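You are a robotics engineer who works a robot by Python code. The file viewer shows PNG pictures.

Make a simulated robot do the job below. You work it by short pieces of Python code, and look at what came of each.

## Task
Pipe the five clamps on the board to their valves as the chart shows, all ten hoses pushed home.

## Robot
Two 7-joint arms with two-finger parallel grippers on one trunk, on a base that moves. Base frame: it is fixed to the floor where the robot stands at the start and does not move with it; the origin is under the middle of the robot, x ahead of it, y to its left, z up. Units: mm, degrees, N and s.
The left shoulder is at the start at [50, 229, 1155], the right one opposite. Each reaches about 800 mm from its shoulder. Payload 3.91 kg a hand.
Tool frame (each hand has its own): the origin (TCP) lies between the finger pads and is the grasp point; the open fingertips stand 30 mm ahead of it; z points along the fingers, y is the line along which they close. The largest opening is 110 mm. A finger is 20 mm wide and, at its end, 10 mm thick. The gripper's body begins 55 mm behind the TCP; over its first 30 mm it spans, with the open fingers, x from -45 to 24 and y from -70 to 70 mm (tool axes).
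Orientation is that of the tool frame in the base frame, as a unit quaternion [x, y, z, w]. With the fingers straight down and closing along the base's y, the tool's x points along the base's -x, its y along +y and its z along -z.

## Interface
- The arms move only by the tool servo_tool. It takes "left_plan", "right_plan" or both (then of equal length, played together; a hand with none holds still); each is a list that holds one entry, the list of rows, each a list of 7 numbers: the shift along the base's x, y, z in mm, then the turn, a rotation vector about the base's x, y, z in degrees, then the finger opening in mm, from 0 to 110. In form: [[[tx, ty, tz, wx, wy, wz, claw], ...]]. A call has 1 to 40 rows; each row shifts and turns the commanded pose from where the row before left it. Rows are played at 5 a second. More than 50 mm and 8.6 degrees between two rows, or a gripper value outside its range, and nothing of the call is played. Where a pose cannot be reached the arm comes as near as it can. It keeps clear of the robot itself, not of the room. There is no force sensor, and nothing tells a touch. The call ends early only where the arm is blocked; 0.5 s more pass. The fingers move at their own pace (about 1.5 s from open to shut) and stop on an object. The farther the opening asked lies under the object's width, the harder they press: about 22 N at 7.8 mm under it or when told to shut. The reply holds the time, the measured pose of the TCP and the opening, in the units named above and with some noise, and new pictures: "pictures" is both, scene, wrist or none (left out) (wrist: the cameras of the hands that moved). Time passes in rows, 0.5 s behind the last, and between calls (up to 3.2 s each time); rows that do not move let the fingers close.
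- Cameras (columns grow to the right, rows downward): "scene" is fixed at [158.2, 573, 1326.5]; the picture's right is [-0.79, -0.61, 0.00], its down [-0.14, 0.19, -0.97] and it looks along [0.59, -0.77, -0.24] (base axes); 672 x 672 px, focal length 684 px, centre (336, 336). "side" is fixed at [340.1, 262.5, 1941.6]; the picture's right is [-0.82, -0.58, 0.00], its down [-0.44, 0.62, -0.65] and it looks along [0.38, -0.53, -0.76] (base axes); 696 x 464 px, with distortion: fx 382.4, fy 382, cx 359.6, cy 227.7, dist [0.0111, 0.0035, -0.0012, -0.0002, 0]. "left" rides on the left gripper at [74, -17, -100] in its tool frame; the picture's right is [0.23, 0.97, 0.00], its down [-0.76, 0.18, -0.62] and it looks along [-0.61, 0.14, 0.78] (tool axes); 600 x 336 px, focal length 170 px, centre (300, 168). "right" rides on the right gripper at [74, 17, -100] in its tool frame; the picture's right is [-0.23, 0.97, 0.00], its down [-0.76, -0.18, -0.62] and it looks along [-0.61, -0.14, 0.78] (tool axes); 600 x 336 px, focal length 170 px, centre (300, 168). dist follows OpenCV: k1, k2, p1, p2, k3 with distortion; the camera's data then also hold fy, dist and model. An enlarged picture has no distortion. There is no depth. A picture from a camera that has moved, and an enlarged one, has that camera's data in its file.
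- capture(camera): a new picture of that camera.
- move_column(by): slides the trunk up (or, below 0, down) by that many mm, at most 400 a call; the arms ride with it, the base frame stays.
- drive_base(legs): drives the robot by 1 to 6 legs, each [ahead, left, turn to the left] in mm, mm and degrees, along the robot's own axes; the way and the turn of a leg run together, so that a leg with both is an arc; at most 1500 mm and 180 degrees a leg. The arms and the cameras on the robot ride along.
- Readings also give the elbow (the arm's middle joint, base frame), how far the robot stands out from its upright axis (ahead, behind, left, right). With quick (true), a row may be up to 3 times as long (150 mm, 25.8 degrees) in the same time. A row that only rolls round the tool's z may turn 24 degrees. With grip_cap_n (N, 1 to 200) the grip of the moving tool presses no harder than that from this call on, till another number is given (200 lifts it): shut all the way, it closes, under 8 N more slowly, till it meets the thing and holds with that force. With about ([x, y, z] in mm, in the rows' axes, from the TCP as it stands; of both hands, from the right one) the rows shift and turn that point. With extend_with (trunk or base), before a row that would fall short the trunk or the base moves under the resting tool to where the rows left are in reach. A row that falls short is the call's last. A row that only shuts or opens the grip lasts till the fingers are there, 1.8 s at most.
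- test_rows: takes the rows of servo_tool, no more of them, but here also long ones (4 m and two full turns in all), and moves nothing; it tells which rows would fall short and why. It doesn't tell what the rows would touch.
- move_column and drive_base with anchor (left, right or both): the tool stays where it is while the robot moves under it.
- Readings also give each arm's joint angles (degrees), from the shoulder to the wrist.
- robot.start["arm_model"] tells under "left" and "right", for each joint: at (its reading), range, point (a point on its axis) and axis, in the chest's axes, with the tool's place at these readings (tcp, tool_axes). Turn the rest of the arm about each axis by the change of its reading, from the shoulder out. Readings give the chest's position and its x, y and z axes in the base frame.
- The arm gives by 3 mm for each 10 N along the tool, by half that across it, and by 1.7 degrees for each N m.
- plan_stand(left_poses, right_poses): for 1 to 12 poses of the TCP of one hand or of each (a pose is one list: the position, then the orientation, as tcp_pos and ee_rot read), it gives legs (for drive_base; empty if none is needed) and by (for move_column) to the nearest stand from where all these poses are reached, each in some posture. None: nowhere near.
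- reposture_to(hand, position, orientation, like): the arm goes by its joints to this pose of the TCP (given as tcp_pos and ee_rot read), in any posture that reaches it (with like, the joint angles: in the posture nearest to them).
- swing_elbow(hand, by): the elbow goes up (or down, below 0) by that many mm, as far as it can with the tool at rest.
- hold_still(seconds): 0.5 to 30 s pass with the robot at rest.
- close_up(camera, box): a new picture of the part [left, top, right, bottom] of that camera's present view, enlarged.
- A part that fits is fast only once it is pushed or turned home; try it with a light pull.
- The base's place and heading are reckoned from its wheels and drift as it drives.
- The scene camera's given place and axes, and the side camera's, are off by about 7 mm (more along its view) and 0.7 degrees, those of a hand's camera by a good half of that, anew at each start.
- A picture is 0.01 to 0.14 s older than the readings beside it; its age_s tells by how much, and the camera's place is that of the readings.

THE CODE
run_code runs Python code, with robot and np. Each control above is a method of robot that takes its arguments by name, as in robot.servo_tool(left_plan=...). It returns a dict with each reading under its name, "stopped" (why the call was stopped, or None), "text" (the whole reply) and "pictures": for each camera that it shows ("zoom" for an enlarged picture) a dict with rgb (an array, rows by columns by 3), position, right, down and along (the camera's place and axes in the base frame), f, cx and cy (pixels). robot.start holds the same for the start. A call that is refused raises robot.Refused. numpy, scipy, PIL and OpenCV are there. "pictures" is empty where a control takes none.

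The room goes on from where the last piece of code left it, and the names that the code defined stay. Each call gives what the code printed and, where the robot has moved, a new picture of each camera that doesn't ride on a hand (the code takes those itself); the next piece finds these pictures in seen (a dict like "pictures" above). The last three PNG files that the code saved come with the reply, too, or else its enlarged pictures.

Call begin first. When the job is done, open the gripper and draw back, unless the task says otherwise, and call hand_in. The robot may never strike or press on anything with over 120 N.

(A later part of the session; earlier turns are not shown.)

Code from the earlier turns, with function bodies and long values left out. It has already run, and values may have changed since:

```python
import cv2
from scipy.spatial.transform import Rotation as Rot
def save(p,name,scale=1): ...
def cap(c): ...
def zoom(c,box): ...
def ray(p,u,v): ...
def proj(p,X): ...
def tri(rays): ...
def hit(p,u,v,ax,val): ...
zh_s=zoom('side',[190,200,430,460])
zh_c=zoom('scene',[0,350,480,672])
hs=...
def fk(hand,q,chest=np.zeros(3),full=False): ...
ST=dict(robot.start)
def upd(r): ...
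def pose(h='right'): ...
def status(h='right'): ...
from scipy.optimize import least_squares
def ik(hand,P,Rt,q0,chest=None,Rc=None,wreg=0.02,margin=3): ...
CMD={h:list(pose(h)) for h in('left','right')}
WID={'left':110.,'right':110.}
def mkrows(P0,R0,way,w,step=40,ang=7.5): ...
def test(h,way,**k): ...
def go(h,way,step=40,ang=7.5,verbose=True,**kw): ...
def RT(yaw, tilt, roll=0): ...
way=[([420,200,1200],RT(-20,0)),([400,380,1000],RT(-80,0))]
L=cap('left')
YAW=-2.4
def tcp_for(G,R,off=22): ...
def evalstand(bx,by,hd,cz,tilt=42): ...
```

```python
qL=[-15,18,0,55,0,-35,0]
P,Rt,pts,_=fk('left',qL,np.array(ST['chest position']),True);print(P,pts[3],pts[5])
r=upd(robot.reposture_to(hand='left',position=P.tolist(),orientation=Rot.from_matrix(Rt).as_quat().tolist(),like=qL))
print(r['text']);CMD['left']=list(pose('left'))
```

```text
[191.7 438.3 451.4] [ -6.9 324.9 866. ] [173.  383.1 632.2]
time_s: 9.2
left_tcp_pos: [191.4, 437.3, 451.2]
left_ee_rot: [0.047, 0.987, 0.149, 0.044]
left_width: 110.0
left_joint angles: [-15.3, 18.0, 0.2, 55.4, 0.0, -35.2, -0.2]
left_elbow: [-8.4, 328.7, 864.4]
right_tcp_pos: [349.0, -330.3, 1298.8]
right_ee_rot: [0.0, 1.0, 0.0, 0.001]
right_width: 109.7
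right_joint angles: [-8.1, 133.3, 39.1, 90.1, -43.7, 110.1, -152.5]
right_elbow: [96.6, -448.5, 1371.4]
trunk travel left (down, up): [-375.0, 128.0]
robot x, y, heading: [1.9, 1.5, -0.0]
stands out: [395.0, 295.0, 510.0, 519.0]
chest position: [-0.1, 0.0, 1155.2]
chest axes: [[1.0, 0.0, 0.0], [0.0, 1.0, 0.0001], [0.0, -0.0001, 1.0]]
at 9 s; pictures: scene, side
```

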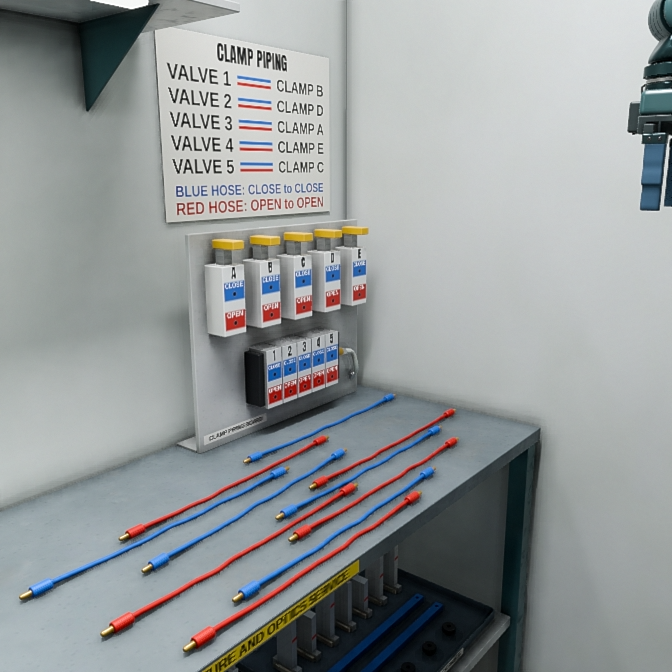

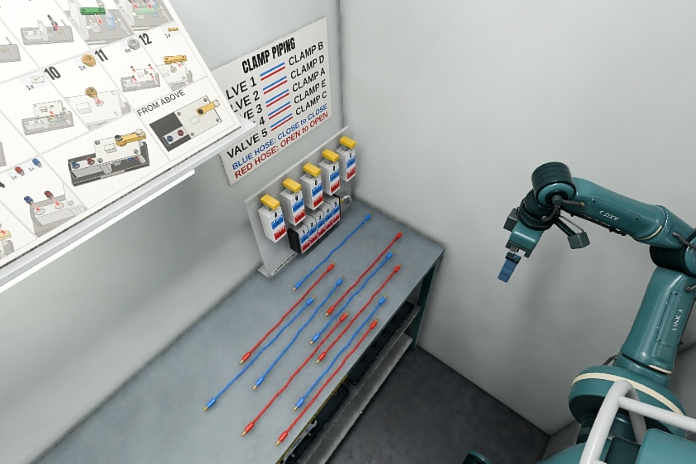

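```python
r=upd(robot.drive_base(legs=[[0,0,20]]));print(r['text'])
for h in CMD: CMD[h]=list(pose(h))
q,e,el=ik('right',[520,-150,1150],RT(0,42),[20,45,0,100,20,-100,0]);print(q,e,el)
q0=np.array(ST['right_joint angles']);Rc=np.array(ST['chest axes']).T;ch=np.array(ST['chest position'])
for t in np.linspace(0,1,9):
    P,Rt,pts,_=fk('right',q0+(q-q0)*t,full=True);print(Rc@P+ch,Rc@pts[3]+ch,Rc@pts[5]+ch)
```

```text
time_s: 10.5
left_tcp_pos: [23.4, 477.0, 450.2]
left_ee_rot: [-0.13, 0.979, 0.154, 0.015]
left_width: 110.0
left_joint angles: [-15.3, 18.1, 0.2, 55.5, 0.2, -35.1, -0.3]
left_elbow: [-122.1, 300.8, 864.8]
right_tcp_pos: [442.5, -184.2, 1298.7]
right_ee_rot: [-0.179, 0.984, 0.0, 0.0]
right_width: 109.7
right_joint angles: [-8.2, 133.3, 39.1, 90.0, -43.7, 110.2, -152.6]
right_elbow: [244.6, -383.9, 1370.2]
trunk travel left (down, up): [-375.0, 128.0]
robot x, y, heading: [-2.3, 3.7, 20.8]
stands out: [395.0, 295.0, 511.0, 519.0]
chest position: [0.0, 0.4, 1155.2]
chest axes: [[0.9352, 0.354, -0.0003], [-0.354, 0.9352, -0.0004], [0.0001, 0.0005, 1.0]]
[  72.    63.4  -37.9  128.5   61.4 -112.    65. ] 0.04876365796857715 [ 361.8 -397.9 1124. ]
[ 443.2 -185.5 1299.2] [ 248.6 -382.2 1372.6] [ 443.6 -185.2 1489.2]
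[ 462.8 -144.9 1311.8] [ 227.1 -425.4 1339.8] [ 437.  -251.6 1466.8]
[ 485.7 -128.2 1367.5] [ 215.7 -457.9 1297.4] [ 432.9 -299.1 1431.6]
[ 518.1 -157.  1425.6] [ 216.6 -478.1 1250.4] [ 433.1 -323.1 1390.1]
[ 562.  -211.  1439.2] [ 230.  -485.3 1204.3] [ 436.3 -322.1 1350.1]
[ 606.  -244.5 1391.1] [ 254.6 -479.5 1164.7] [ 438.9 -298.2 1318.3]
[ 623.5 -228.8 1302.3] [ 287.6 -461.7 1136.1] [ 435.6 -256.5 1298.6]
[ 592.3 -181.7 1211.3] [ 325.  -433.8 1121.9] [ 421.3 -204.4 1290.8]
[ 520. -150. 1150.] [ 361.8 -397.9 1124. ] [ 392.8 -149.9 1291.1]
at 10 s; pictures: scene, side
```

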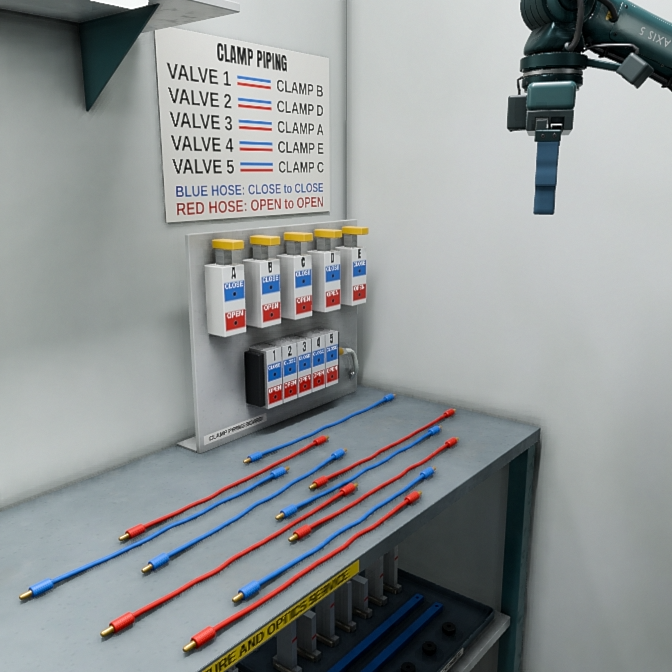

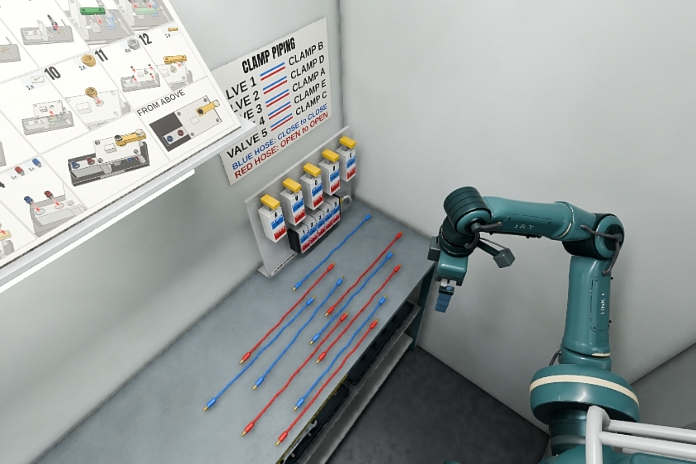

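```python
try:
    r=upd(robot.reposture_to(hand='right',position=[520,-150,1150],orientation=Rot.from_matrix(RT(0,42)).as_quat().tolist(),like=q.tolist()))
    print(r['text']);CMD['right']=list(pose('right'))
except robot.Refused as e: print('refused',e)
```

```text
time_s: 16.1
left_tcp_pos: [23.1, 477.1, 450.5]
left_ee_rot: [-0.13, 0.979, 0.154, 0.014]
left_width: 110.0
left_joint angles: [-14.9, 17.9, 0.2, 54.6, 0.0, -34.7, -0.3]
left_elbow: [-124.1, 300.9, 869.4]
right_tcp_pos: [520.1, -150.3, 1150.3]
right_ee_rot: [0.002, 0.933, 0.0, 0.36]
right_width: 109.7
right_joint angles: [84.8, 68.6, -53.8, 128.7, 65.6, -105.1, 69.0]
right_elbow: [348.0, -415.5, 1159.1]
trunk travel left (down, up): [-375.0, 128.0]
robot x, y, heading: [-2.3, 3.7, 20.8]
stands out: [481.0, 295.0, 511.0, 580.0]
chest position: [-0.5, 0.1, 1157.0]
chest axes: [[0.9353, 0.3538, 0.0001], [-0.3538, 0.9353, 0.0], [-0.0001, 0.0, 1.0]]
at 16 s; pictures: scene, side
```

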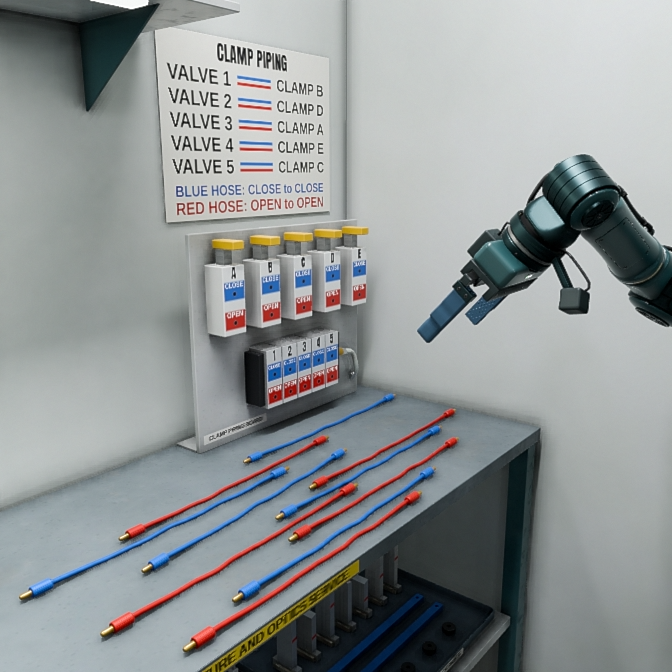

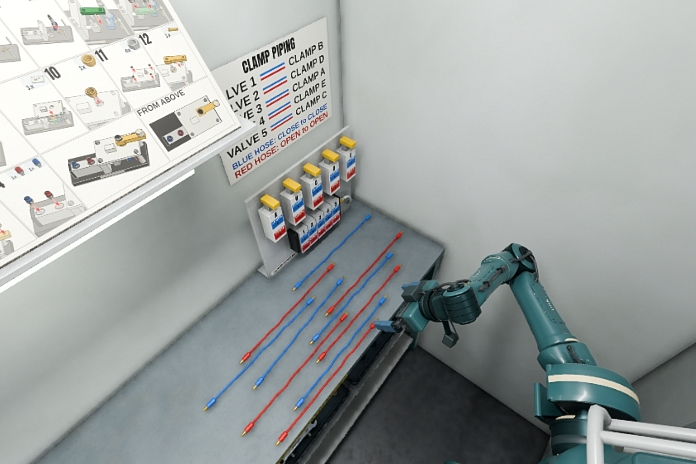

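```python
r=upd(robot.move_column(by=100))
r=upd(robot.drive_base(legs=[[240,-95,0]]));print(r['text'])
for h in CMD: CMD[h]=list(pose(h))
```

```text
time_s: 20.1
left_tcp_pos: [288.1, 475.5, 552.6]
left_ee_rot: [-0.129, 0.98, 0.154, 0.016]
left_width: 110.0
left_joint angles: [-15.2, 18.0, 0.2, 55.4, 0.1, -35.1, -0.3]
left_elbow: [142.6, 296.9, 963.7]
right_tcp_pos: [781.6, -155.5, 1250.4]
right_ee_rot: [0.003, 0.933, 0.0, 0.359]
right_width: 109.7
right_joint angles: [85.9, 68.7, -54.8, 128.5, 65.9, -104.8, 69.0]
right_elbow: [609.4, -419.4, 1257.4]
trunk travel left (down, up): [-475.0, 28.0]
robot x, y, heading: [261.7, -0.8, 20.4]
stands out: [482.0, 295.0, 510.0, 581.0]
chest position: [262.4, -2.0, 1255.7]
chest axes: [[0.9366, 0.3505, -0.0003], [-0.3505, 0.9366, 0.0002], [0.0003, 0.0, 1.0]]
at 20 s; pictures: scene, side
```

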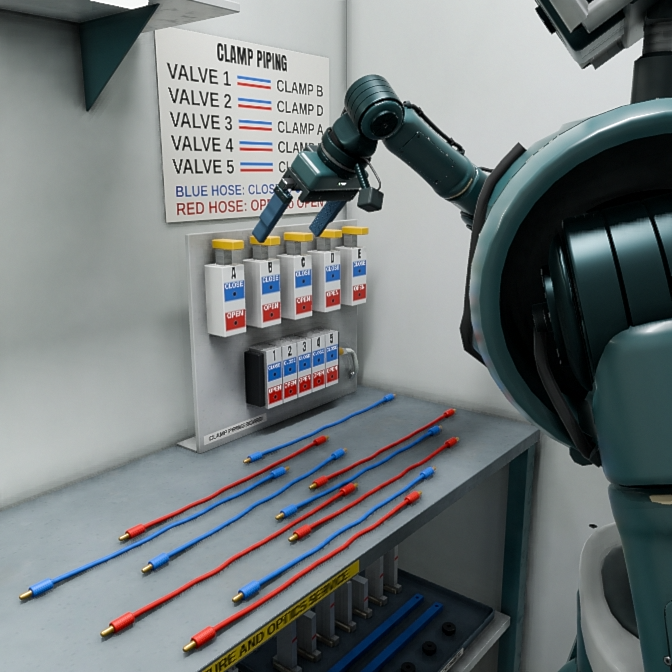

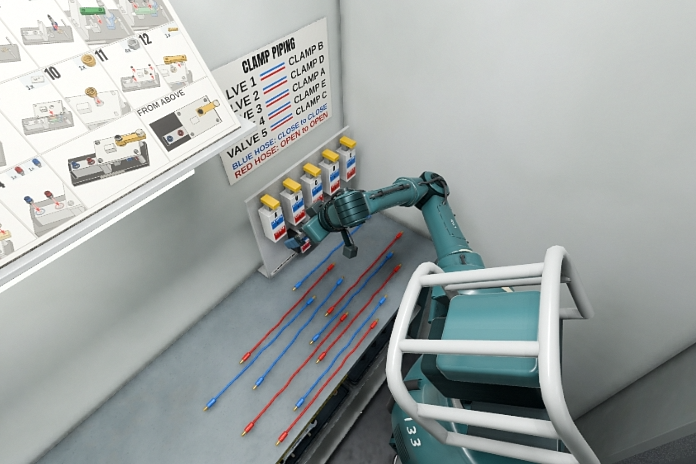

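```python
go('right',[([780,-340,1080],RT(0,42))])
R=cap('right');save(R,'r.png',2);print({k:v for k,v in R.items() if k!='rgb'})
```

```text
right at [ 781.2 -340.8 1080.5] err [ 1.2 -0.8  0.5] [ 0.1 -0.2  0.3] w 109.7 J [ 64.8 111.4 -78.9 128.5  53.5 -45.3  57.4] elb [ 418.1 -504.2 1300.5]
{'position': array([ 657.6, -324.5, 1104.5]), 'right': array([0.2, 1. , 0.2]), 'down': array([ 0.1, -0.2,  1. ]), 'along': array([ 1. , -0.1, -0.2]), 'f': 169.7, 'cx': 300.0, 'cy': 168.0, 'age_s': 0.035}
at 22 s; pictures: scene, side, r.png
```

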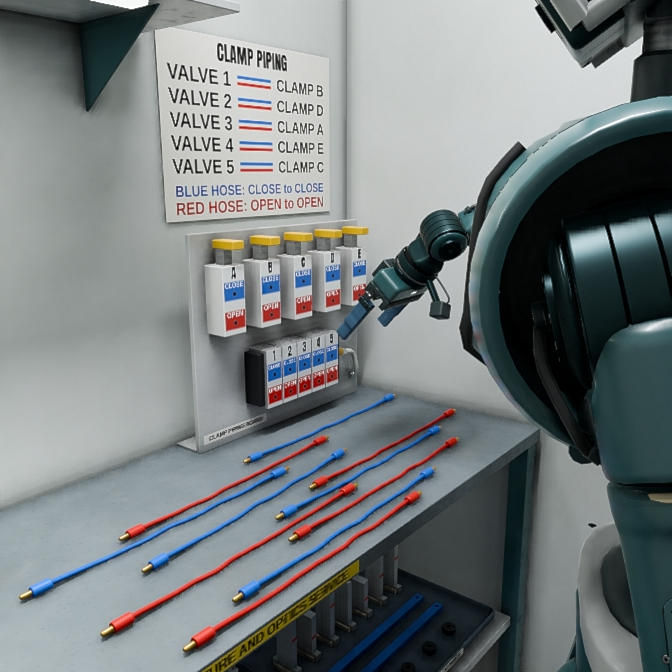

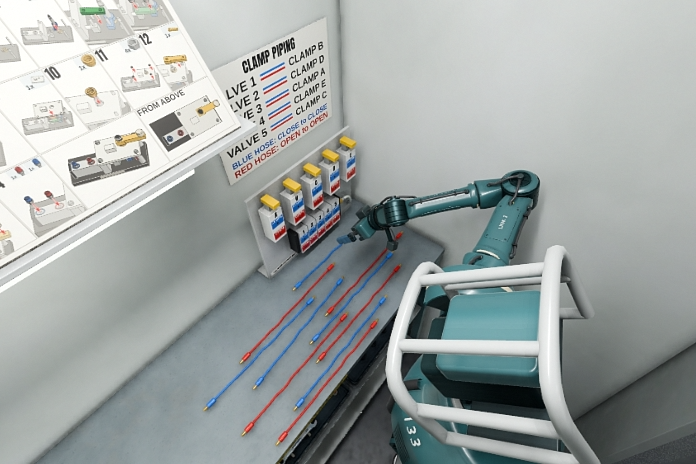

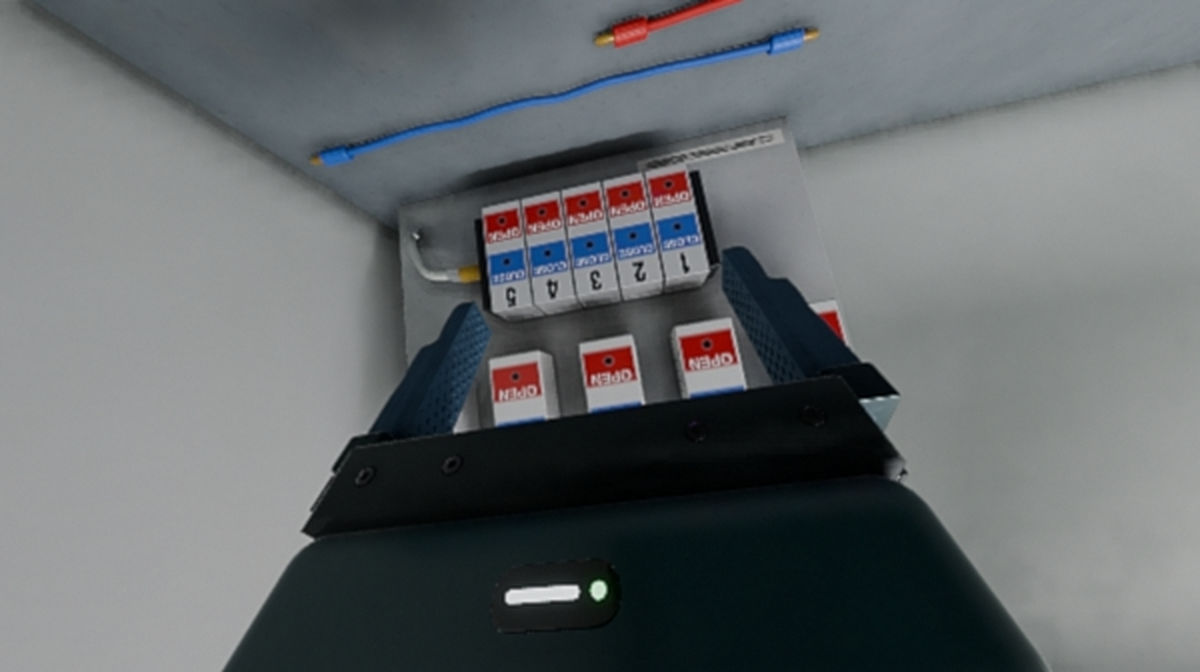

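```python
PORT={}
for i,n in enumerate('ABCDE'):
    PORT[n+'c']=np.array([944-3.3*i,-185-83*i,1133.]);PORT[n+'o']=np.array([944-3.3*i,-185-83*i,1086.])
for i,n in enumerate('12345'):
    PORT[n+'c']=np.array([941-1.6*i,-272-39*i,978.]);PORT[n+'o']=np.array([941-1.6*i,-272-39*i,938.])
SIZE={'right':(600,336),'left':(600,336),'scene':(672,672),'side':(696,464)}
def zoom_at(c,u,v,k=6):
    W,H=SIZE[c];w,h=W/k,H/k
    l=int(np.clip(round(u-w/2),0,W-w));t=int(np.clip(round(v-h/2),0,H-h))
    return zoom(c,[l,t,l+int(round(w)),t+int(round(h))])
def find_hole(z,X,tol=14):
    uv=proj(z,X);dist=(X-z['position'])@z['along'];s=z['f']/dist
    im=z['rgb'].astype(np.float32);g=cv2.GaussianBlur(im.max(2),(0,0),0.8)
    H,W=g.shape;r=int(tol*s+5*s)
    u0,v0=int(uv[0]),int(uv[1])
    if not(0<=u0<W and 0<=v0<H): return None
    sub=g[max(0,v0-r):v0+r,max(0,u0-r):u0+r]
    thr=0.5*np.median(sub)
    n,lab,stt,cen=cv2.connectedComponentsWithStats((g<thr).astype(np.uint8))
    best=None
    for i in range(1,n):
        a=stt[i,4]/s**2
        if not 14<a<60 or np.linalg.norm(cen[i]-uv)>tol*s: continue
        x,y,w,h=stt[i,:4]
        if x==0 or y==0 or x+w>=W or y+h>=H: continue
        cs,_=cv2.findContours((lab==i).astype(np.uint8),cv2.RETR_EXTERNAL,cv2.CHAIN_APPROX_NONE)
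        if len(cs[0])<8: continue
        e=cv2.fitEllipse(cs[0]);fill=stt[i,4]/(np.pi/4*(e[1][0]+1)*(e[1][1]+1))
        if abs(fill-1)>0.1 or max(e[1])/min(e[1])>2.2: continue
        d=np.linalg.norm(cen[i]-uv)
        if best is None or d<best[0]: best=(d,cen[i]+0.5,(max(e[1])+1)/s)
    return None if best is None else best[1:]
def meta(z): return {k:v for k,v in z.items() if k!='rgb'}
OBS=[]
def observe(names,tol=14,cam='right',show=None):
    full=cap(cam);out={};zs=[]
    for n in names:
        X=PORT[n]
        if (X-full['position'])@full['along']<30: continue
        uv=proj(full,X)
        W,H=SIZE[cam]
        if not(8<uv[0]<W-8 and 8<uv[1]<(H-8 if cam!='right' else 225)): continue
        res=None
        for z in zs:
            p=proj(z,X);h,w=z['rgb'].shape[:2]
            if 50<p[0]<w-50 and 50<p[1]<h-50: res=find_hole(z,X,tol);break
        if res is None:
            z=zoom_at(cam,*uv,k=5);zs.append(z);res=find_hole(z,X,tol)
        if res is not None: out[n]=(meta(z),res[0],res[1])
    return out,zs
o,zs=observe(PORT)
for n,(z,uv,d) in o.items(): print(n,uv,round(d,1),hit(z,*uv,0,PORT[n][0]))
im=zs[-1]['rgb'].copy();save(im,'a.png');print(len(zs),[ (z['position'].tolist()) for z in zs][:4])
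```

```text
Co [266.1 147.9] 6.6 [ 937.4 -360.8 1077.1]
Do [ 34. 187.] 6.7 [ 934.1 -441.6 1077.1]
1c [263.4 162. ] 6.8 [ 941.  -283.4  972.2]
1o [241.3  56.4] 6.8 [ 941.  -283.3  931.4]
2c [152.4 185.1] 6.7 [ 939.4 -322.1  972.3]
2o [133.   80.2] 6.6 [ 939.4 -322.2  931.5]
3c [ 44.4 207.3] 6.6 [ 937.8 -360.8  972.4]
3o [ 27.8 103.2] 6.6 [ 937.8 -360.8  931.6]
4c [269.2 158.9] 6.6 [ 936.2 -399.5  972.5]
4o [254.9  55.6] 6.6 [ 936.2 -399.6  931.7]
5c [166.7 179.9] 6.6 [ 934.6 -438.1  972.5]
5o [154.9  77.6] 6.5 [ 934.6 -438.2  931.8]
10 [[657.6, -324.5, 1104.5], [657.6, -324.5, 1104.5], [657.6, -324.5, 1104.5], [657.6, -324.5, 1104.5]]
at 22 s; pictures: a.png
```

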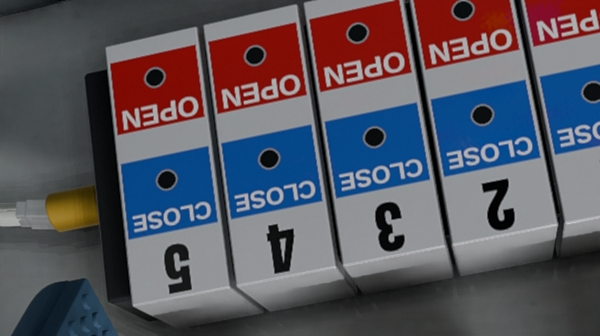

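```python
for n in PORT: PORT[n]=PORT[n]+np.array([0,-10,-7])
VIEWS=[]
def addview(tol=14):
    o,zs=observe(PORT,tol);P,Rm=pose('right')
    VIEWS.append((P,Rm,o));print('  seen',' '.join(o))
P,Rm=pose();VIEWS.append((P,Rm,o))
poses=[([850,-350,990],RT(-2,42)),([850,-300,1000],RT(-25,50)),([840,-400,1000],RT(22,45)),([830,-350,1020],RT(0,45,30)),([830,-350,1020],RT(0,45,-30)),([850,-350,1000],RT(0,65)),([820,-350,1000],RT(0,22))]
for p in poses:
    go('right',[p]);addview()
```

```text
right at [ 848.2 -351.   988.1] err [-1.8 -1.  -1.9] [0.1 0.1 0.3] w 109.7 J [ 60.2  95.  -86.4 109.5  40.3 -37.5  67. ] elb [ 493.6 -492.  1261.9]
  seen 1o 2c 2o 3c 3o 4c 4o 5c 5o
right at [ 851.  -299.7 1001.2] err [1.  0.3 1.2] [-0.1 -0.2  0.1] w 109.7 J [ 60.8  81.8 -84.9 116.2  22.  -71.9 100.4] elb [ 548.1 -466.3 1225.5]
  seen 1c 1o 2c 2o 3c 3o 4c 4o 5c 5o
right at [ 840.9 -399.   998. ] err [ 0.9  1.  -2. ] [-0.2 -0.2  0.1] w 109.7 J [ 48.3 102.7 -80.5  98.4 113.7 -13.6 -23.2] elb [ 462.2 -499.9 1291.5]
  seen 1c 1o 2c 2o 3c 3o 4c 4o 5c 5o
right at [ 831.  -349.7 1020.5] err [1.  0.3 0.5] [ 0.1 -0.1 -0.4] w 109.7 J [ 43.2 105.  -76.8 107.2 124.1  -4.2   5.4] elb [ 462.2 -499.5 1303.9]
  seen Ac Ao Bc 1c 1o 2c 2o 3c 3o 4c 4o 5c
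right at [ 830.9 -348.4 1021.3] err [0.9 1.6 1.3] [ 0.  -0.1 -0.1] w 109.7 J [ 53.8  91.8 -78.  120.5  21.7 -68.2  61.4] elb [ 511.  -488.  1251.4]
  seen Ec Eo 1o 2c 2o 3c 3o 4c 4o 5c 5o
right at [ 851.1 -350.2 1000.3] err [ 1.1 -0.2  0.3] [-0.2 -0.1 -0.1] w 109.7 J [ 51.   96.3 -89.3 113.6 -18.5 -37.9 117.7] elb [ 487.3 -494.4 1259.6]
  seen 1c 1o 2c 2o 3c 3o 4c 4o 5c 5o
right at [ 820.7 -348.6 1000. ] err [0.7 1.4 0. ] [-0.1 -0.   0.3] w 109.7 J [ 46.2  94.6 -63.  106.5  73.8 -55.4  39.6] elb [ 500.9 -489.2 1261.3]
  seen 1c 1o 2c 2o 3c 3o 4c 4o 5c 5o
at 35 s; pictures: scene, side, 109_zoom.png, 110_zoom.png, 111_zoom.png
```

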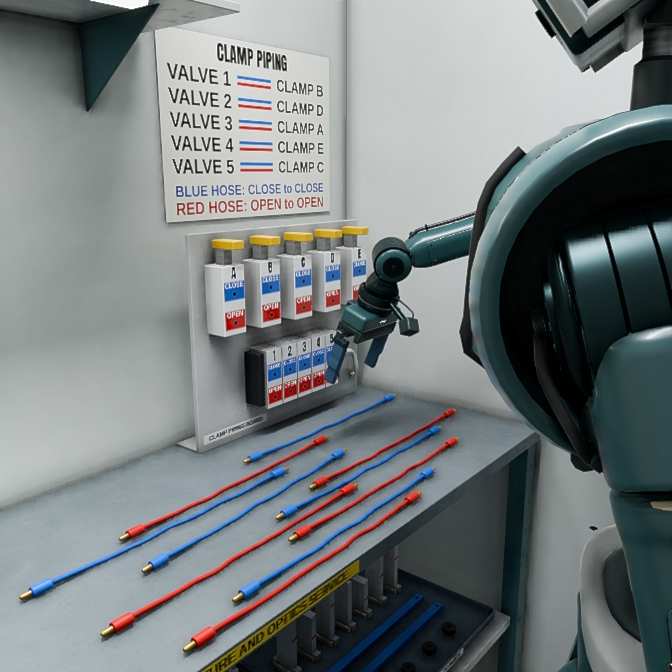

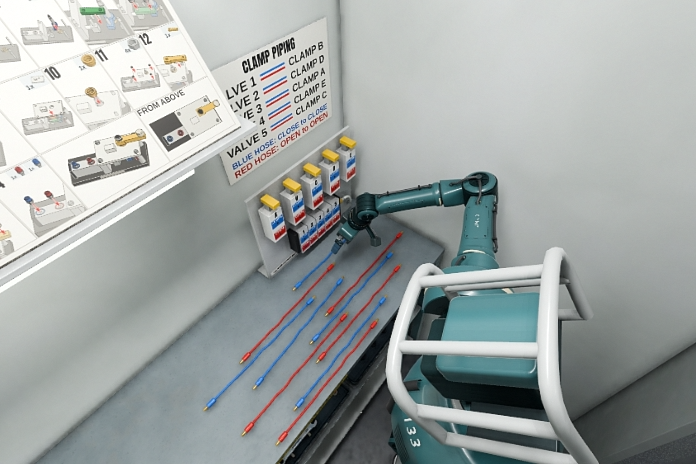

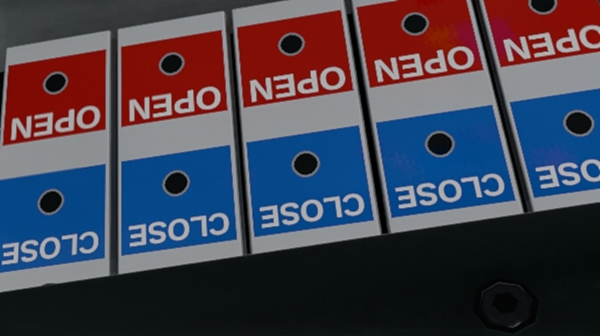

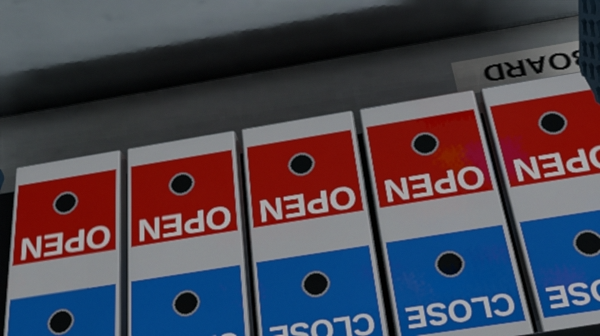

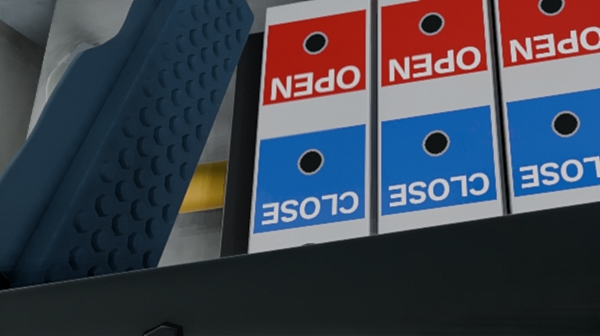

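```python
poses=[([840,-350,1140],RT(-2,45)),([850,-480,1140],RT(-2,45)),([840,-450,1140],RT(-25,55)),([850,-230,1140],RT(-2,45)),([840,-260,1140],RT(25,55)),([820,-330,1160],RT(-10,50,25))]
for p in poses:
    go('right',[p]);addview()
```

```text
right at [ 841.2 -348.1 1138.8] err [ 1.2  1.9 -1.2] [ 0.2 -0.3  0.1] w 109.7 J [ 60.1 104.3 -62.3 117.9  62.3 -51.8  50.6] elb [ 451.1 -504.6 1295.2]
  seen Ac Ao Bo Cc Co Dc Do Ec Eo 1c 1o 2c 2o 3c 3o 4c 4o 5c 5o
right at [ 851.4 -481.2 1138.8] err [ 1.4 -1.2 -1.2] [ 0.2 -0.2  0.2] w 109.7 J [ 58.8 111.6 -67.7  98.7  87.5 -37.6  17.7] elb [ 418.  -504.4 1312.3]
  seen Ac Ao Bc Bo Cc Co Dc Do Ec Eo 2c 3c 4c 5c 5o
right at [ 841.9 -448.7 1140.8] err [1.9 1.3 0.8] [-0.4 -0.2 -0.1] w 109.7 J [ 59.5 108.9 -69.  115.3  40.3 -53.7  77.3] elb [ 431.  -504.7 1308. ]
  seen Bc Cc Co Dc Do Ec Eo
right at [ 851.  -229.7 1140.2] err [1.  0.3 0.2] [ 0.1 -0.2  0. ] w 109.7 J [ 60.7  83.4 -55.5 122.6  50.2 -74.4  64.1] elb [ 546.7 -471.5 1242.5]
  seen Ac Ao Bc Bo Co Dc Do Ec Eo 1c 1o 2c 2o 3c 3o 4c 4o 5c 5o
right at [ 841.1 -258.2 1139.5] err [ 1.1  1.8 -0.5] [-0.  -0.2  0.1] w 109.7 J [ 53.7 103.7 -60.4 121.4  67.8 -29.1  31.8] elb [ 457.5 -499.2 1293.4]
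  seen Ac Ao Bc Bo Cc Co Dc Do 1c 2c 3c 4c 5c
right at [ 822.8 -329.8 1159.3] err [ 2.8  0.2 -0.7] [-0.1 -0.2  0.1] w 109.7 J [ 64.4 112.1 -68.6 124.3  61.2 -36.1  75.6] elb [ 411.1 -504.9 1302. ]
  seen Ac Ao Bc Bo Cc Co Dc 1c 1o 2c 2o 3c 3o 4c 4o 5c 5o
at 43 s; pictures: scene, side, 191_zoom.png, 192_zoom.png, 193_zoom.png
```

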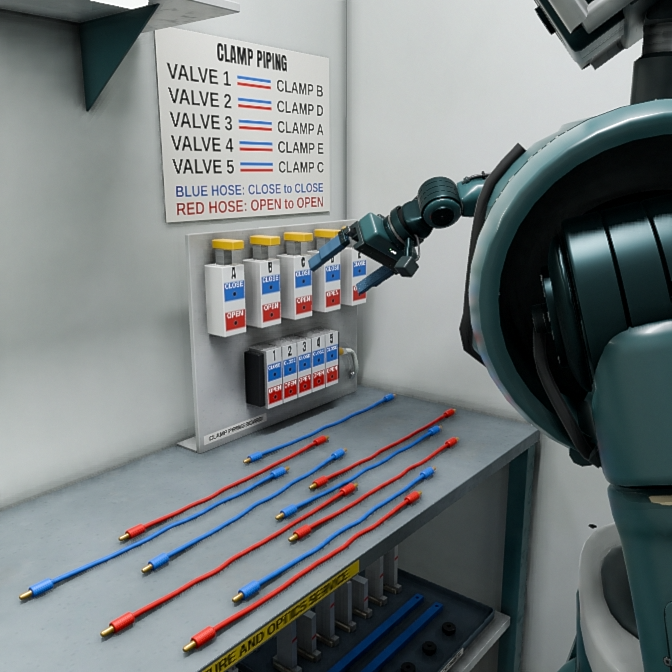

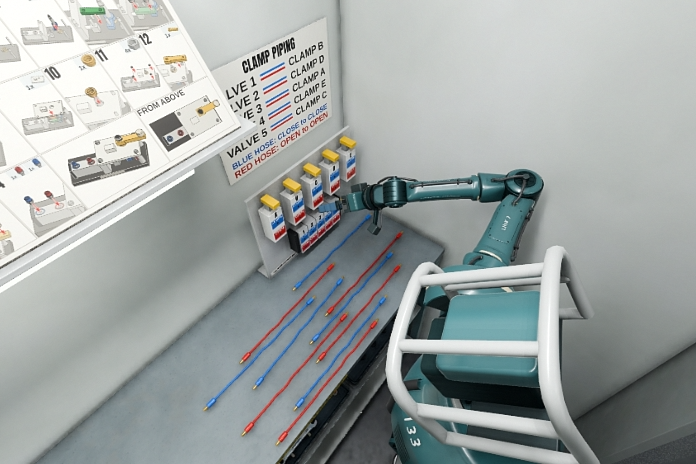

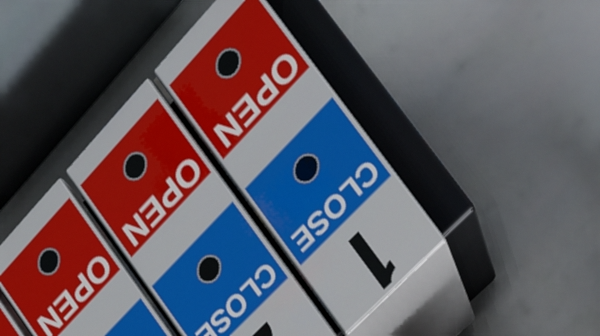

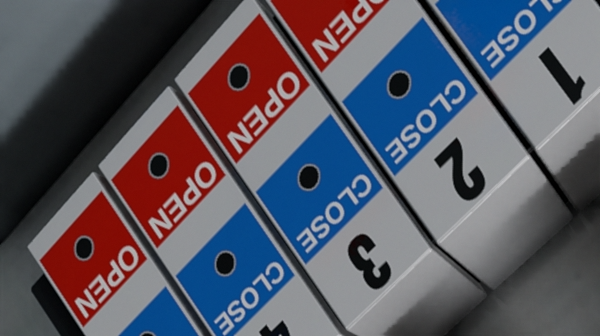

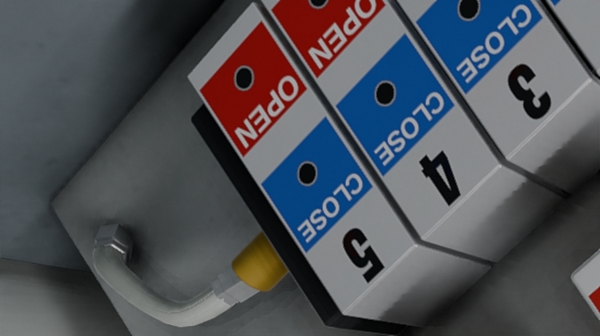

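```python
NAMES=list(PORT)
def corr(z,c):
    Rc=np.stack([z['right'],z['down'],z['along']],1)
    R2=Rc@Rot.from_rotvec(np.radians(c[3:6])).as_matrix()
    o=dict(z);o['position']=z['position']+Rc@c[:3];o['right'],o['down'],o['along']=R2.T
    return o
def resid(x,detail=False):
    c=x[:6];X=x[6:].reshape(-1,3);out=[];det=[]
    for vi,(P,Rm,o) in enumerate(VIEWS):
        rr=[]
        for n,(z,uv,d) in o.items():
            zc=corr(z,c);Xi=X[NAMES.index(n)]
            e=(proj(zc,Xi)-uv)*((Xi-zc['position'])@zc['along'])/z['f'];rr.append(e)
        out+=rr;det.append(np.array(rr))
    return det if detail else np.concatenate(out)
x0=np.r_[np.zeros(6),np.concatenate([PORT[n] for n in NAMES])]
s=least_squares(resid,x0,loss='soft_l1',f_scale=0.5)
np.set_printoptions(precision=2)
print('corr',s.x[:6],'rms',np.sqrt(np.mean(resid(s.x)**2)))
for d in resid(s.x,True): print(d.mean(0),d.std(0),np.abs(d).max())
for n,X in zip(NAMES,s.x[6:].reshape(-1,3)): print(n,X)
for P,Rm,o in VIEWS:
    z=list(o.values())[0][0];print(Rm.T@(z['position']-P),Rm.T@z['along']*100)
```

```text
corr [ 1.26 -3.67 -6.16 -0.01  0.06 -0.15] rms 0.8578479420374102
[ 1.84 -0.71] [0.25 0.08] 2.3261824572213916
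[ 0.17 -0.34] [0.15 0.07] 0.46316613621102687
[ 0.24 -0.18] [0.14 0.19] 0.5943543762162116
[-0.2   0.21] [0.16 0.13] 0.5247181467540518
[ 0.64 -0.68] [0.35 3.48] 12.230283497982274
[0.03 0.25] [0.31 0.14] 0.6906394213577844
[-1.26  0.56] [0.14 0.27] 1.4305561036847998
[-0.47 -0.11] [0.2  0.09] 0.7923848140306455
[ 0.16 -0.13] [0.14 0.21] 0.5230010772161289
[-0.37  0.32] [0.28 0.17] 0.9898892471877793
[ 0.2  -0.72] [0.17 0.17] 1.0346230565186105
[-0.22  0.31] [0.16 0.2 ] 0.611236537010268
[ 0.32 -0.36] [0.27 0.24] 0.7957578479834981
[-0.25 -0.02] [0.11 0.21] 0.4728376452299011
Ac [ 947.79 -189.25 1120.64]
Ao [ 947.4  -189.36 1072.67]
Bc [ 944.95 -273.63 1121.08]
Bo [ 944.07 -273.4  1073.18]
Cc [ 941.31 -357.21 1121.36]
Co [ 941.19 -357.31 1073.56]
Dc [ 938.73 -440.71 1121.39]
Do [ 938.23 -440.84 1073.79]
Ec [ 936.19 -524.56 1121.13]
Eo [ 935.96 -524.59 1073.25]
1c [ 944.1  -277.54  964.88]
1o [ 943.87 -277.63  923.04]
2c [ 942.35 -317.46  965.22]
2o [ 942.4  -317.54  923.2 ]
3c [ 940.93 -357.28  965.34]
3o [ 940.94 -357.39  923.35]
4c [ 939.55 -397.09  965.46]
4o [ 939.5  -397.2   923.51]
5c [ 938.16 -436.9   965.55]
5o [ 937.87 -436.82  923.8 ]
[  75.41   16.99 -100.72] [-60.62 -14.48  78.2 ]
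[  73.91   17.63 -100.37] [-60.89 -14.29  78.03]
[  75.53   16.2  -100.86] [-60.71 -14.09  78.2 ]
[ 74.16  17.64 -99.98] [-60.7  -14.36  78.16]
[ 74.49  15.41 -99.86] [-60.48 -14.07  78.38]
[ 74.01  18.52 -98.85] [-60.45 -14.28  78.37]
[ 74.93  19.63 -99.54] [-60.64 -14.15  78.24]
[ 73.37  17.35 -98.93] [-60.74 -14.25  78.15]
[ 73.77  17.58 -99.29] [-60.59 -14.24  78.27]
[  75.07   18.46 -100.53] [-60.64 -14.07  78.26]
[  74.47   16.77 -100.15] [-60.67 -14.12  78.23]
[ 74.53  18.72 -99.78] [-60.81 -14.03  78.14]
[ 75.13  17.03 -99.05] [-60.73 -14.27  78.16]
[ 74.85  16.05 -99.27] [-60.55 -14.26  78.28]
at 43 s; pictures: none, as the robot has not moved
```

```python
HC=s.x[:6].copy()
for n,X in zip(NAMES,s.x[6:].reshape(-1,3)): PORT[n]=X.copy()
go('right',[([850,-357,1140],RT(-2,45))])
for i in range(8):
    r=upd(robot.hold_still(seconds=0.5));P,Rm=pose()
    full=cap('right');uv=proj(corr(full,HC),PORT['Co']);z=zoom_at('right',*uv)
    h=find_hole(corr(z,HC),PORT['Co']);c=corr(z,HC)
    print(ST['time_s'],P,ST['right_ee_rot'],z['position'],z['along']*100,(h[0]-[z['cx'],z['cy']])/z['f']*210,ST['chest position'])
r=robot.capture(camera='right');print(r['text'],r.keys())
```

```text
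right at [ 851.5 -355.7 1139.2] err [ 1.5  1.3 -0.8] [-0.28  0.08  0.27] w 109.7 J [ 57.  103.7 -59.  115.1  64.2 -51.4  47.9] elb [ 456.  -504.6 1292. ]
45.1 [ 851.4 -355.9 1139. ] [0.015, 0.924, -0.009, 0.382] [ 729.3 -335.6 1157.6] [ 97.69 -17.51 -12.24] [  4.28 -51.1 ] [263.7, -3.4, 1254.8]
45.6 [ 851.4 -355.9 1139.1] [0.014, 0.924, -0.008, 0.383] [ 729.3 -335.6 1157.7] [ 97.69 -17.54 -12.21] [  4.29 -51.3 ] [263.7, -3.5, 1254.8]
46.1 [ 851.4 -356.  1139.2] [0.014, 0.924, -0.008, 0.383] [ 729.3 -335.6 1157.8] [ 97.69 -17.54 -12.21] [  4.34 -51.34] [263.7, -3.5, 1254.8]
46.6 [ 851.4 -355.9 1139.1] [0.014, 0.924, -0.008, 0.383] [ 729.3 -335.6 1157.7] [ 97.69 -17.54 -12.21] [  4.3 -51.3] [263.7, -3.5, 1254.8]
47.1 [ 851.4 -355.9 1139.1] [0.014, 0.924, -0.008, 0.383] [ 729.3 -335.6 1157.7] [ 97.69 -17.53 -12.22] [  4.28 -51.26] [263.7, -3.5, 1254.8]
47.6 [ 851.4 -355.9 1139.1] [0.014, 0.924, -0.008, 0.383] [ 729.3 -335.6 1157.7] [ 97.69 -17.53 -12.22] [  4.28 -51.26] [263.7, -3.5, 1254.8]
48.1 [ 851.4 -355.9 1139.1] [0.014, 0.924, -0.008, 0.383] [ 729.3 -335.6 1157.7] [ 97.69 -17.53 -12.22] [  4.28 -51.26] [263.7, -3.5, 1254.8]
48.6 [ 851.4 -355.9 1139.1] [0.014, 0.924, -0.008, 0.383] [ 729.3 -335.6 1157.7] [ 97.69 -17.53 -12.22] [  4.29 -51.27] [263.7, -3.5, 1254.8]
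taken dict_keys(['stopped', 'text', 'taken', 'pictures'])
at 49 s; pictures: scene, side, 213_zoom.png, 216_zoom.png, 219_zoom.png
```

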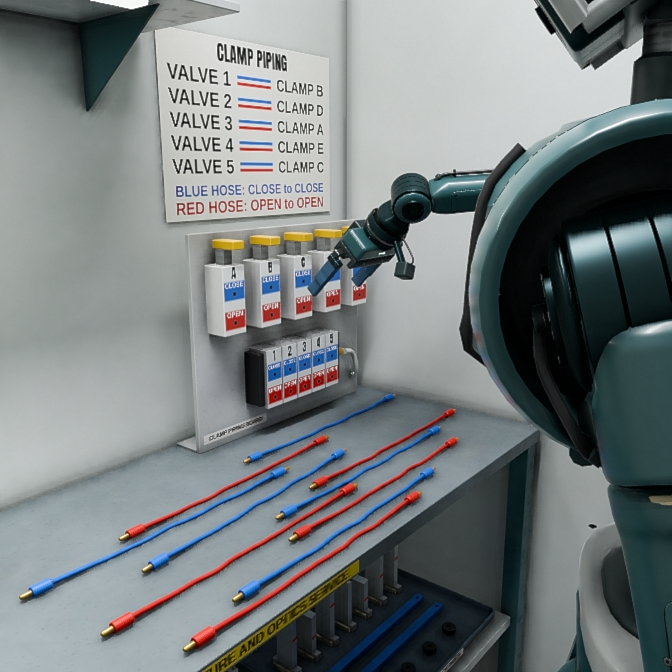

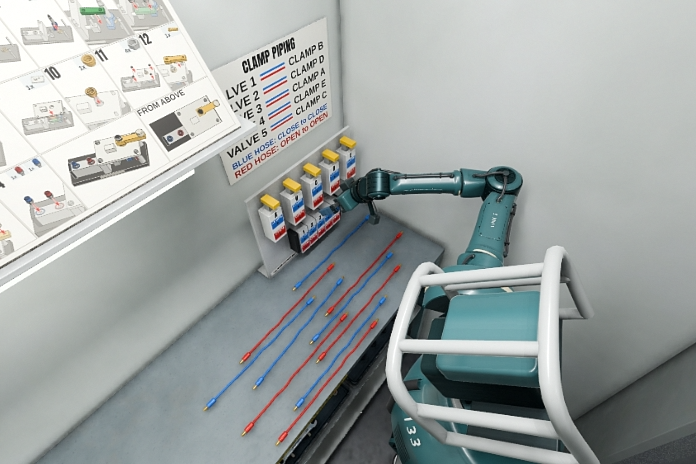

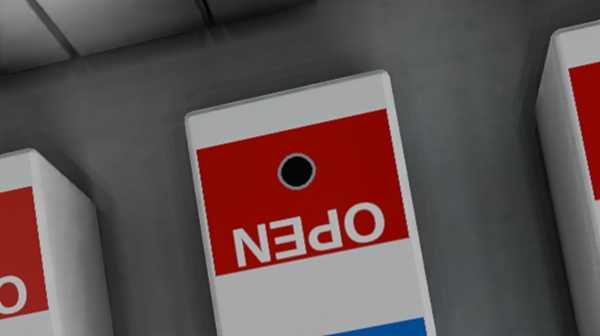

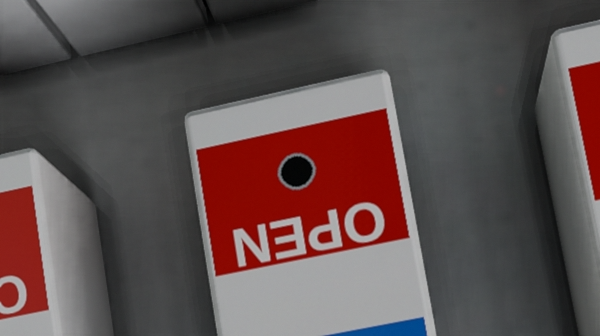

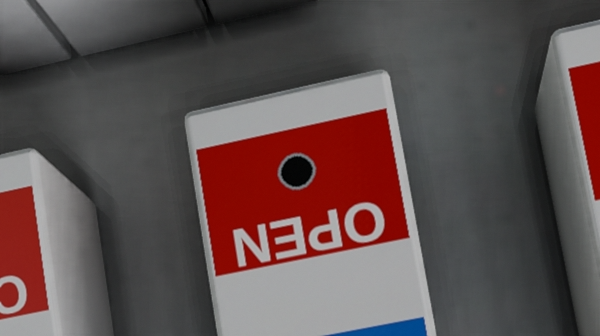

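```python
def layout(b):
    x,y,z,yaw,vp,cp,dv,dm,dc,off,dx=b
    Rb=Rot.from_euler('z',yaw,degrees=True).as_matrix();o={}
    for i,n in enumerate('12345'):
        o[n+'o']=Rb@[0,(2-i)*vp,0]+[x,y,z];o[n+'c']=Rb@[0,(2-i)*vp,dv]+[x,y,z]
    for i,n in enumerate('ABCDE'):
        o[n+'o']=Rb@[dx,(2-i)*cp+off,dv+dm]+[x,y,z];o[n+'c']=Rb@[dx,(2-i)*cp+off,dv+dm+dc]+[x,y,z]
    return o
def resid2(x):
    c=x[:6];X=layout(x[6:17]);pv=x[17:].reshape(-1,6);out=[]
    for vi,(P,Rm,o) in enumerate(VIEWS):
        for n,(z,uv,d) in o.items():
            zc=corr(z,c+pv[vi]);e=(proj(zc,X[n])-uv)*((X[n]-zc['position'])@zc['along'])/z['f'];out.append(e/0.08)
    return np.r_[np.concatenate(out),(pv/[.5,.5,.5,.1,.1,.1]).ravel(),c/[4,4,4,.4,.4,.4]]
x0=np.r_[HC,[941,-357.4,923.3,-2.2,40,84,42,108,48,0,0],np.zeros(6*len(VIEWS))]
s2=least_squares(resid2,x0,loss='soft_l1',f_scale=1.5,max_nfev=25)
print(s2.x[:6],s2.x[6:17]);print(s2.x[17:].reshape(-1,6));print(np.median(np.abs(resid2(s2.x)[:300]))*0.08)
```

```text
[ 0.59 -4.79 -6.58 -0.27  0.36 -0.03] [ 941.71 -356.57  923.41   -1.67   39.94   83.86   41.92  107.83   47.92   -0.     -0.01]
[[ 0.71 -0.79  1.26  0.08  0.15 -0.01]
 [ 0.26 -0.22  1.11  0.02  0.04  0.07]
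 [ 0.36 -0.25  0.71  0.02  0.04  0.03]
 [-0.39  0.36 -0.31 -0.03 -0.01  0.05]
 [ 0.59 -0.12  0.03 -0.05 -0.   -0.  ]
 [-0.29  0.57 -0.68 -0.07  0.05  0.04]
 [-0.72  0.68 -0.44 -0.05 -0.05 -0.03]
 [-0.2   0.02 -0.41  0.   -0.03 -0.08]
 [ 0.17  0.02  0.01  0.03  0.01 -0.09]
 [-0.12  0.16  0.42 -0.02 -0.08 -0.01]
 [-0.01 -0.41 -0.21  0.08  0.01 -0.03]
 [-0.21  0.34  0.27  0.03 -0.06 -0.03]
 [ 0.45 -0.12 -0.44 -0.04  0.    0.02]
 [-0.53 -0.27 -0.47  0.   -0.03  0.07]]
0.010372010649301707
at 49 s; pictures: none, as the robot has not moved
```

```python
GEO=[40,84,42,108,48,0,0]
f3=lambda x: resid2(np.r_[x[:10],GEO,x[10:]])
s3=least_squares(f3,np.r_[s2.x[:10],s2.x[17:]],loss='soft_l1',f_scale=1.5,max_nfev=15)
HC=s3.x[:6].copy();BRD=s3.x[6:10].copy();print(HC,BRD)
PORT=layout(np.r_[BRD,GEO])
go('right',[([740,-380,1080],RT(-2,20)),([720,-400,1050],RT(-2,-5))])
FIX={}
for cam in('scene','side'):
    full=cap(cam);obs={}
    for n in NAMES:
        Xg=PORT[n]+np.array([-2,5,14.])
        z=zoom_at(cam,*proj(full,Xg),k=6)
        h=find_hole(z,Xg,tol=16)
        if h is not None: obs[n]=(meta(z),h[0])
    FIX[cam]=obs;print(cam,len(obs))
    def f(c): return np.r_[np.concatenate([(proj(corr(z,c),PORT[n])-uv)*1100/z['f']/0.15 for n,(z,uv) in obs.items()]),c/[10,10,12,.8,.8,.8]]
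    if len(obs)>4:
        sf=least_squares(f,np.zeros(6),loss='soft_l1');print(sf.x,np.abs(sf.fun[:-6]).mean()*.15,np.abs(sf.fun[:-6]).max()*.15);FIX[cam+'C']=sf.x
R=cap('right');save(R,'r.png',2)
```

```text
[ 0.65 -4.77 -6.65 -0.26  0.36 -0.03] [ 942.01 -356.55  923.15   -1.67]
right at [ 720.6 -399.5 1049.8] err [ 0.6  0.5 -0.2] [0.15 0.27 0.16] w 109.7 J [ 49.6 104.  -61.  105.3  98.5 -82.2  25. ] elb [ 459.6 -499.4 1301.4]
scene 20
[-3.07 16.9  -3.64  0.25  0.37  0.32] 0.014688486349009364 0.04275080550054248
side 7
[ 6.24  5.2  -0.56  0.13 -0.37 -0.56] 0.02914415583849007 0.07358235394645615
at 51 s; pictures: scene, side, r.png
```

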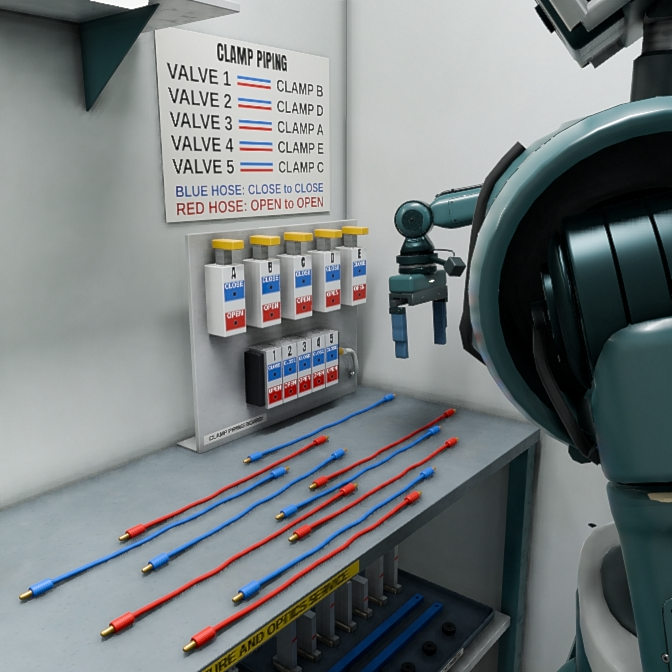

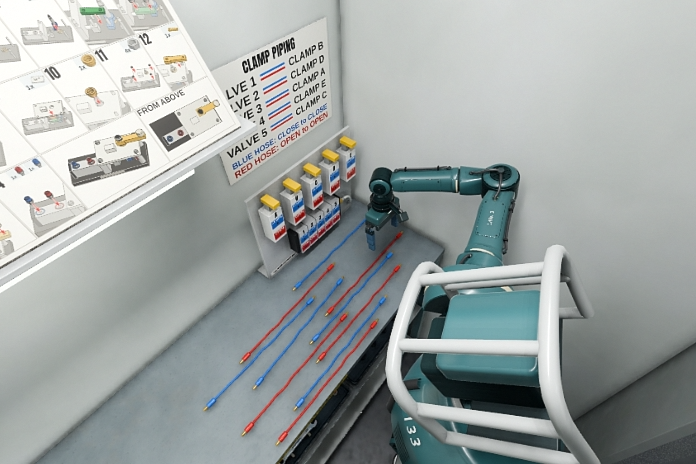

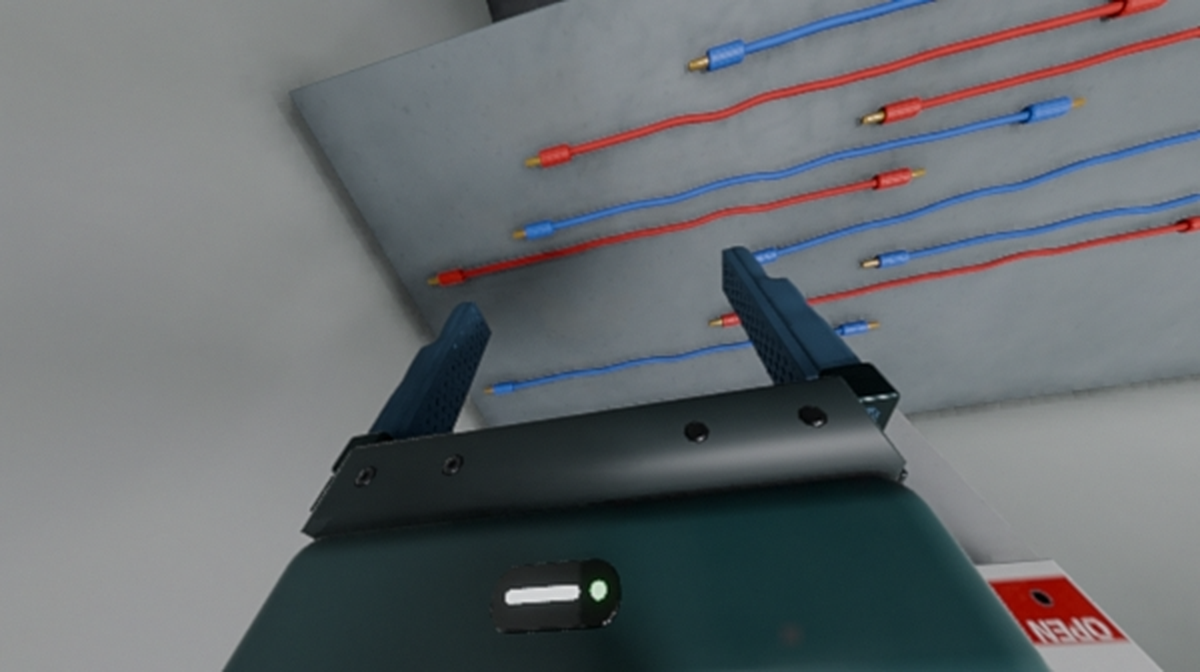

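```python
CC={'right':HC,'scene':FIX['sceneC'],'side':FIX['sideC']}
def ccap(c):
    z=corr(cap(c),CC[c]);z['cam']=c;return z
def czoom(c,X,k=6,full=None):
    full=full or ccap(c);z=corr(zoom_at(c,*proj(full,X),k=k),CC[c]);z['cam']=c;return z
HOSE={}
for k,v in hs.items():
    a,ea=tri([ray(corr(zh_c,CC['scene']),*v[0][0]),ray(corr(zh_s,CC['side']),*v[0][1])]);b,eb=tri([ray(corr(zh_c,CC['scene']),*v[1][0]),ray(corr(zh_s,CC['side']),*v[1][1])])
    HOSE[k]=[a,b];print(k,a,ea,b,eb,np.linalg.norm(a-b))
Rc_=corr(R,HC)
for k,i,uv in [('r4',1,(526,164)),('b4',1,(513,236)),('r2',1,(428,283)),('b5',1,(688,68)),('r3',1,(861,121)),('b2',1,(862,265)),('b1',0,(878,325)),('r2',0,(926,173))]:
    print(k,*tri([ray(corr(zh_c,CC['scene']),*hs[k][i][0]),ray(Rc_,uv[0]/2,uv[1]/2)]))
za=czoom('right',HOSE['b5'][1]+[0,20,0]);save(za,'a.png',2)
zb=czoom('scene',HOSE['b5'][1]+[0,20,0]);save(zb,'b.png')
```

```text
b1 [ 901.3  -152.02  853.98] [0.5, 0.5] [ 886.21 -586.22  854.51] [1.4, 1.4] 434.4632115216323
r1 [858.08 118.76 854.06] [0.1, 0.1] [ 855.63 -315.73  855.8 ] [1.4, 1.4] 434.50706142789124
b2 [839.4 261.1 854.7] [0.2, 0.2] [ 826.6  -173.85  855.22] [1.9, 1.9] 435.1433798156952
b3 [774.97 146.   854.35] [0.6, 0.6] [ 796.95 -290.01  854.85] [1.0, 1.0] 436.5669212562402
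r2 [ 755.18 -141.86  853.82] [1.4, 1.4] [ 741.7  -575.83  856.34] [1.0, 1.0] 434.1869036938695
b4 [735.23 -44.36 853.4 ] [0.6, 0.6] [ 721.06 -477.75  855.45] [0.9, 0.9] 433.6177296079021
r3 [712.71 244.42 855.8 ] [0.6, 0.6] [ 704.16 -191.73  856.34] [0.5, 0.5] 436.2383685915362
r4 [681.72 -11.53 853.78] [1.0, 1.0] [ 668.76 -445.64  855.95] [0.2, 0.2] 434.3018386695984
b5 [646.93 123.36 855.68] [0.4, 0.4] [ 642.05 -316.32  854.53] [0.2, 0.2] 439.71607146755167
r5 [628.26 208.29 855.29] [1.5, 1.5] [ 614.44 -226.52  855.1 ] [0.2, 0.2] 435.0271212379506
r4 [ 669.74 -448.05  854.92] [0.0, 0.0]
b4 [ 721.65 -481.19  854.18] [0.2, 0.2]
r2 [ 743.15 -580.3   854.71] [0.3, 0.3]
b5 [ 641.73 -315.49  854.96] [0.3, 0.3]
r3 [ 706.02 -194.52  854.91] [0.4, 0.4]
b2 [ 827.44 -176.53  854.54] [1.0, 1.0]
b1 [ 901.53 -150.85  855.  ] [0.8, 0.8]
r2 [ 756.37 -139.8   855.07] [1.1, 1.1]
at 51 s; pictures: a.png, b.png
```

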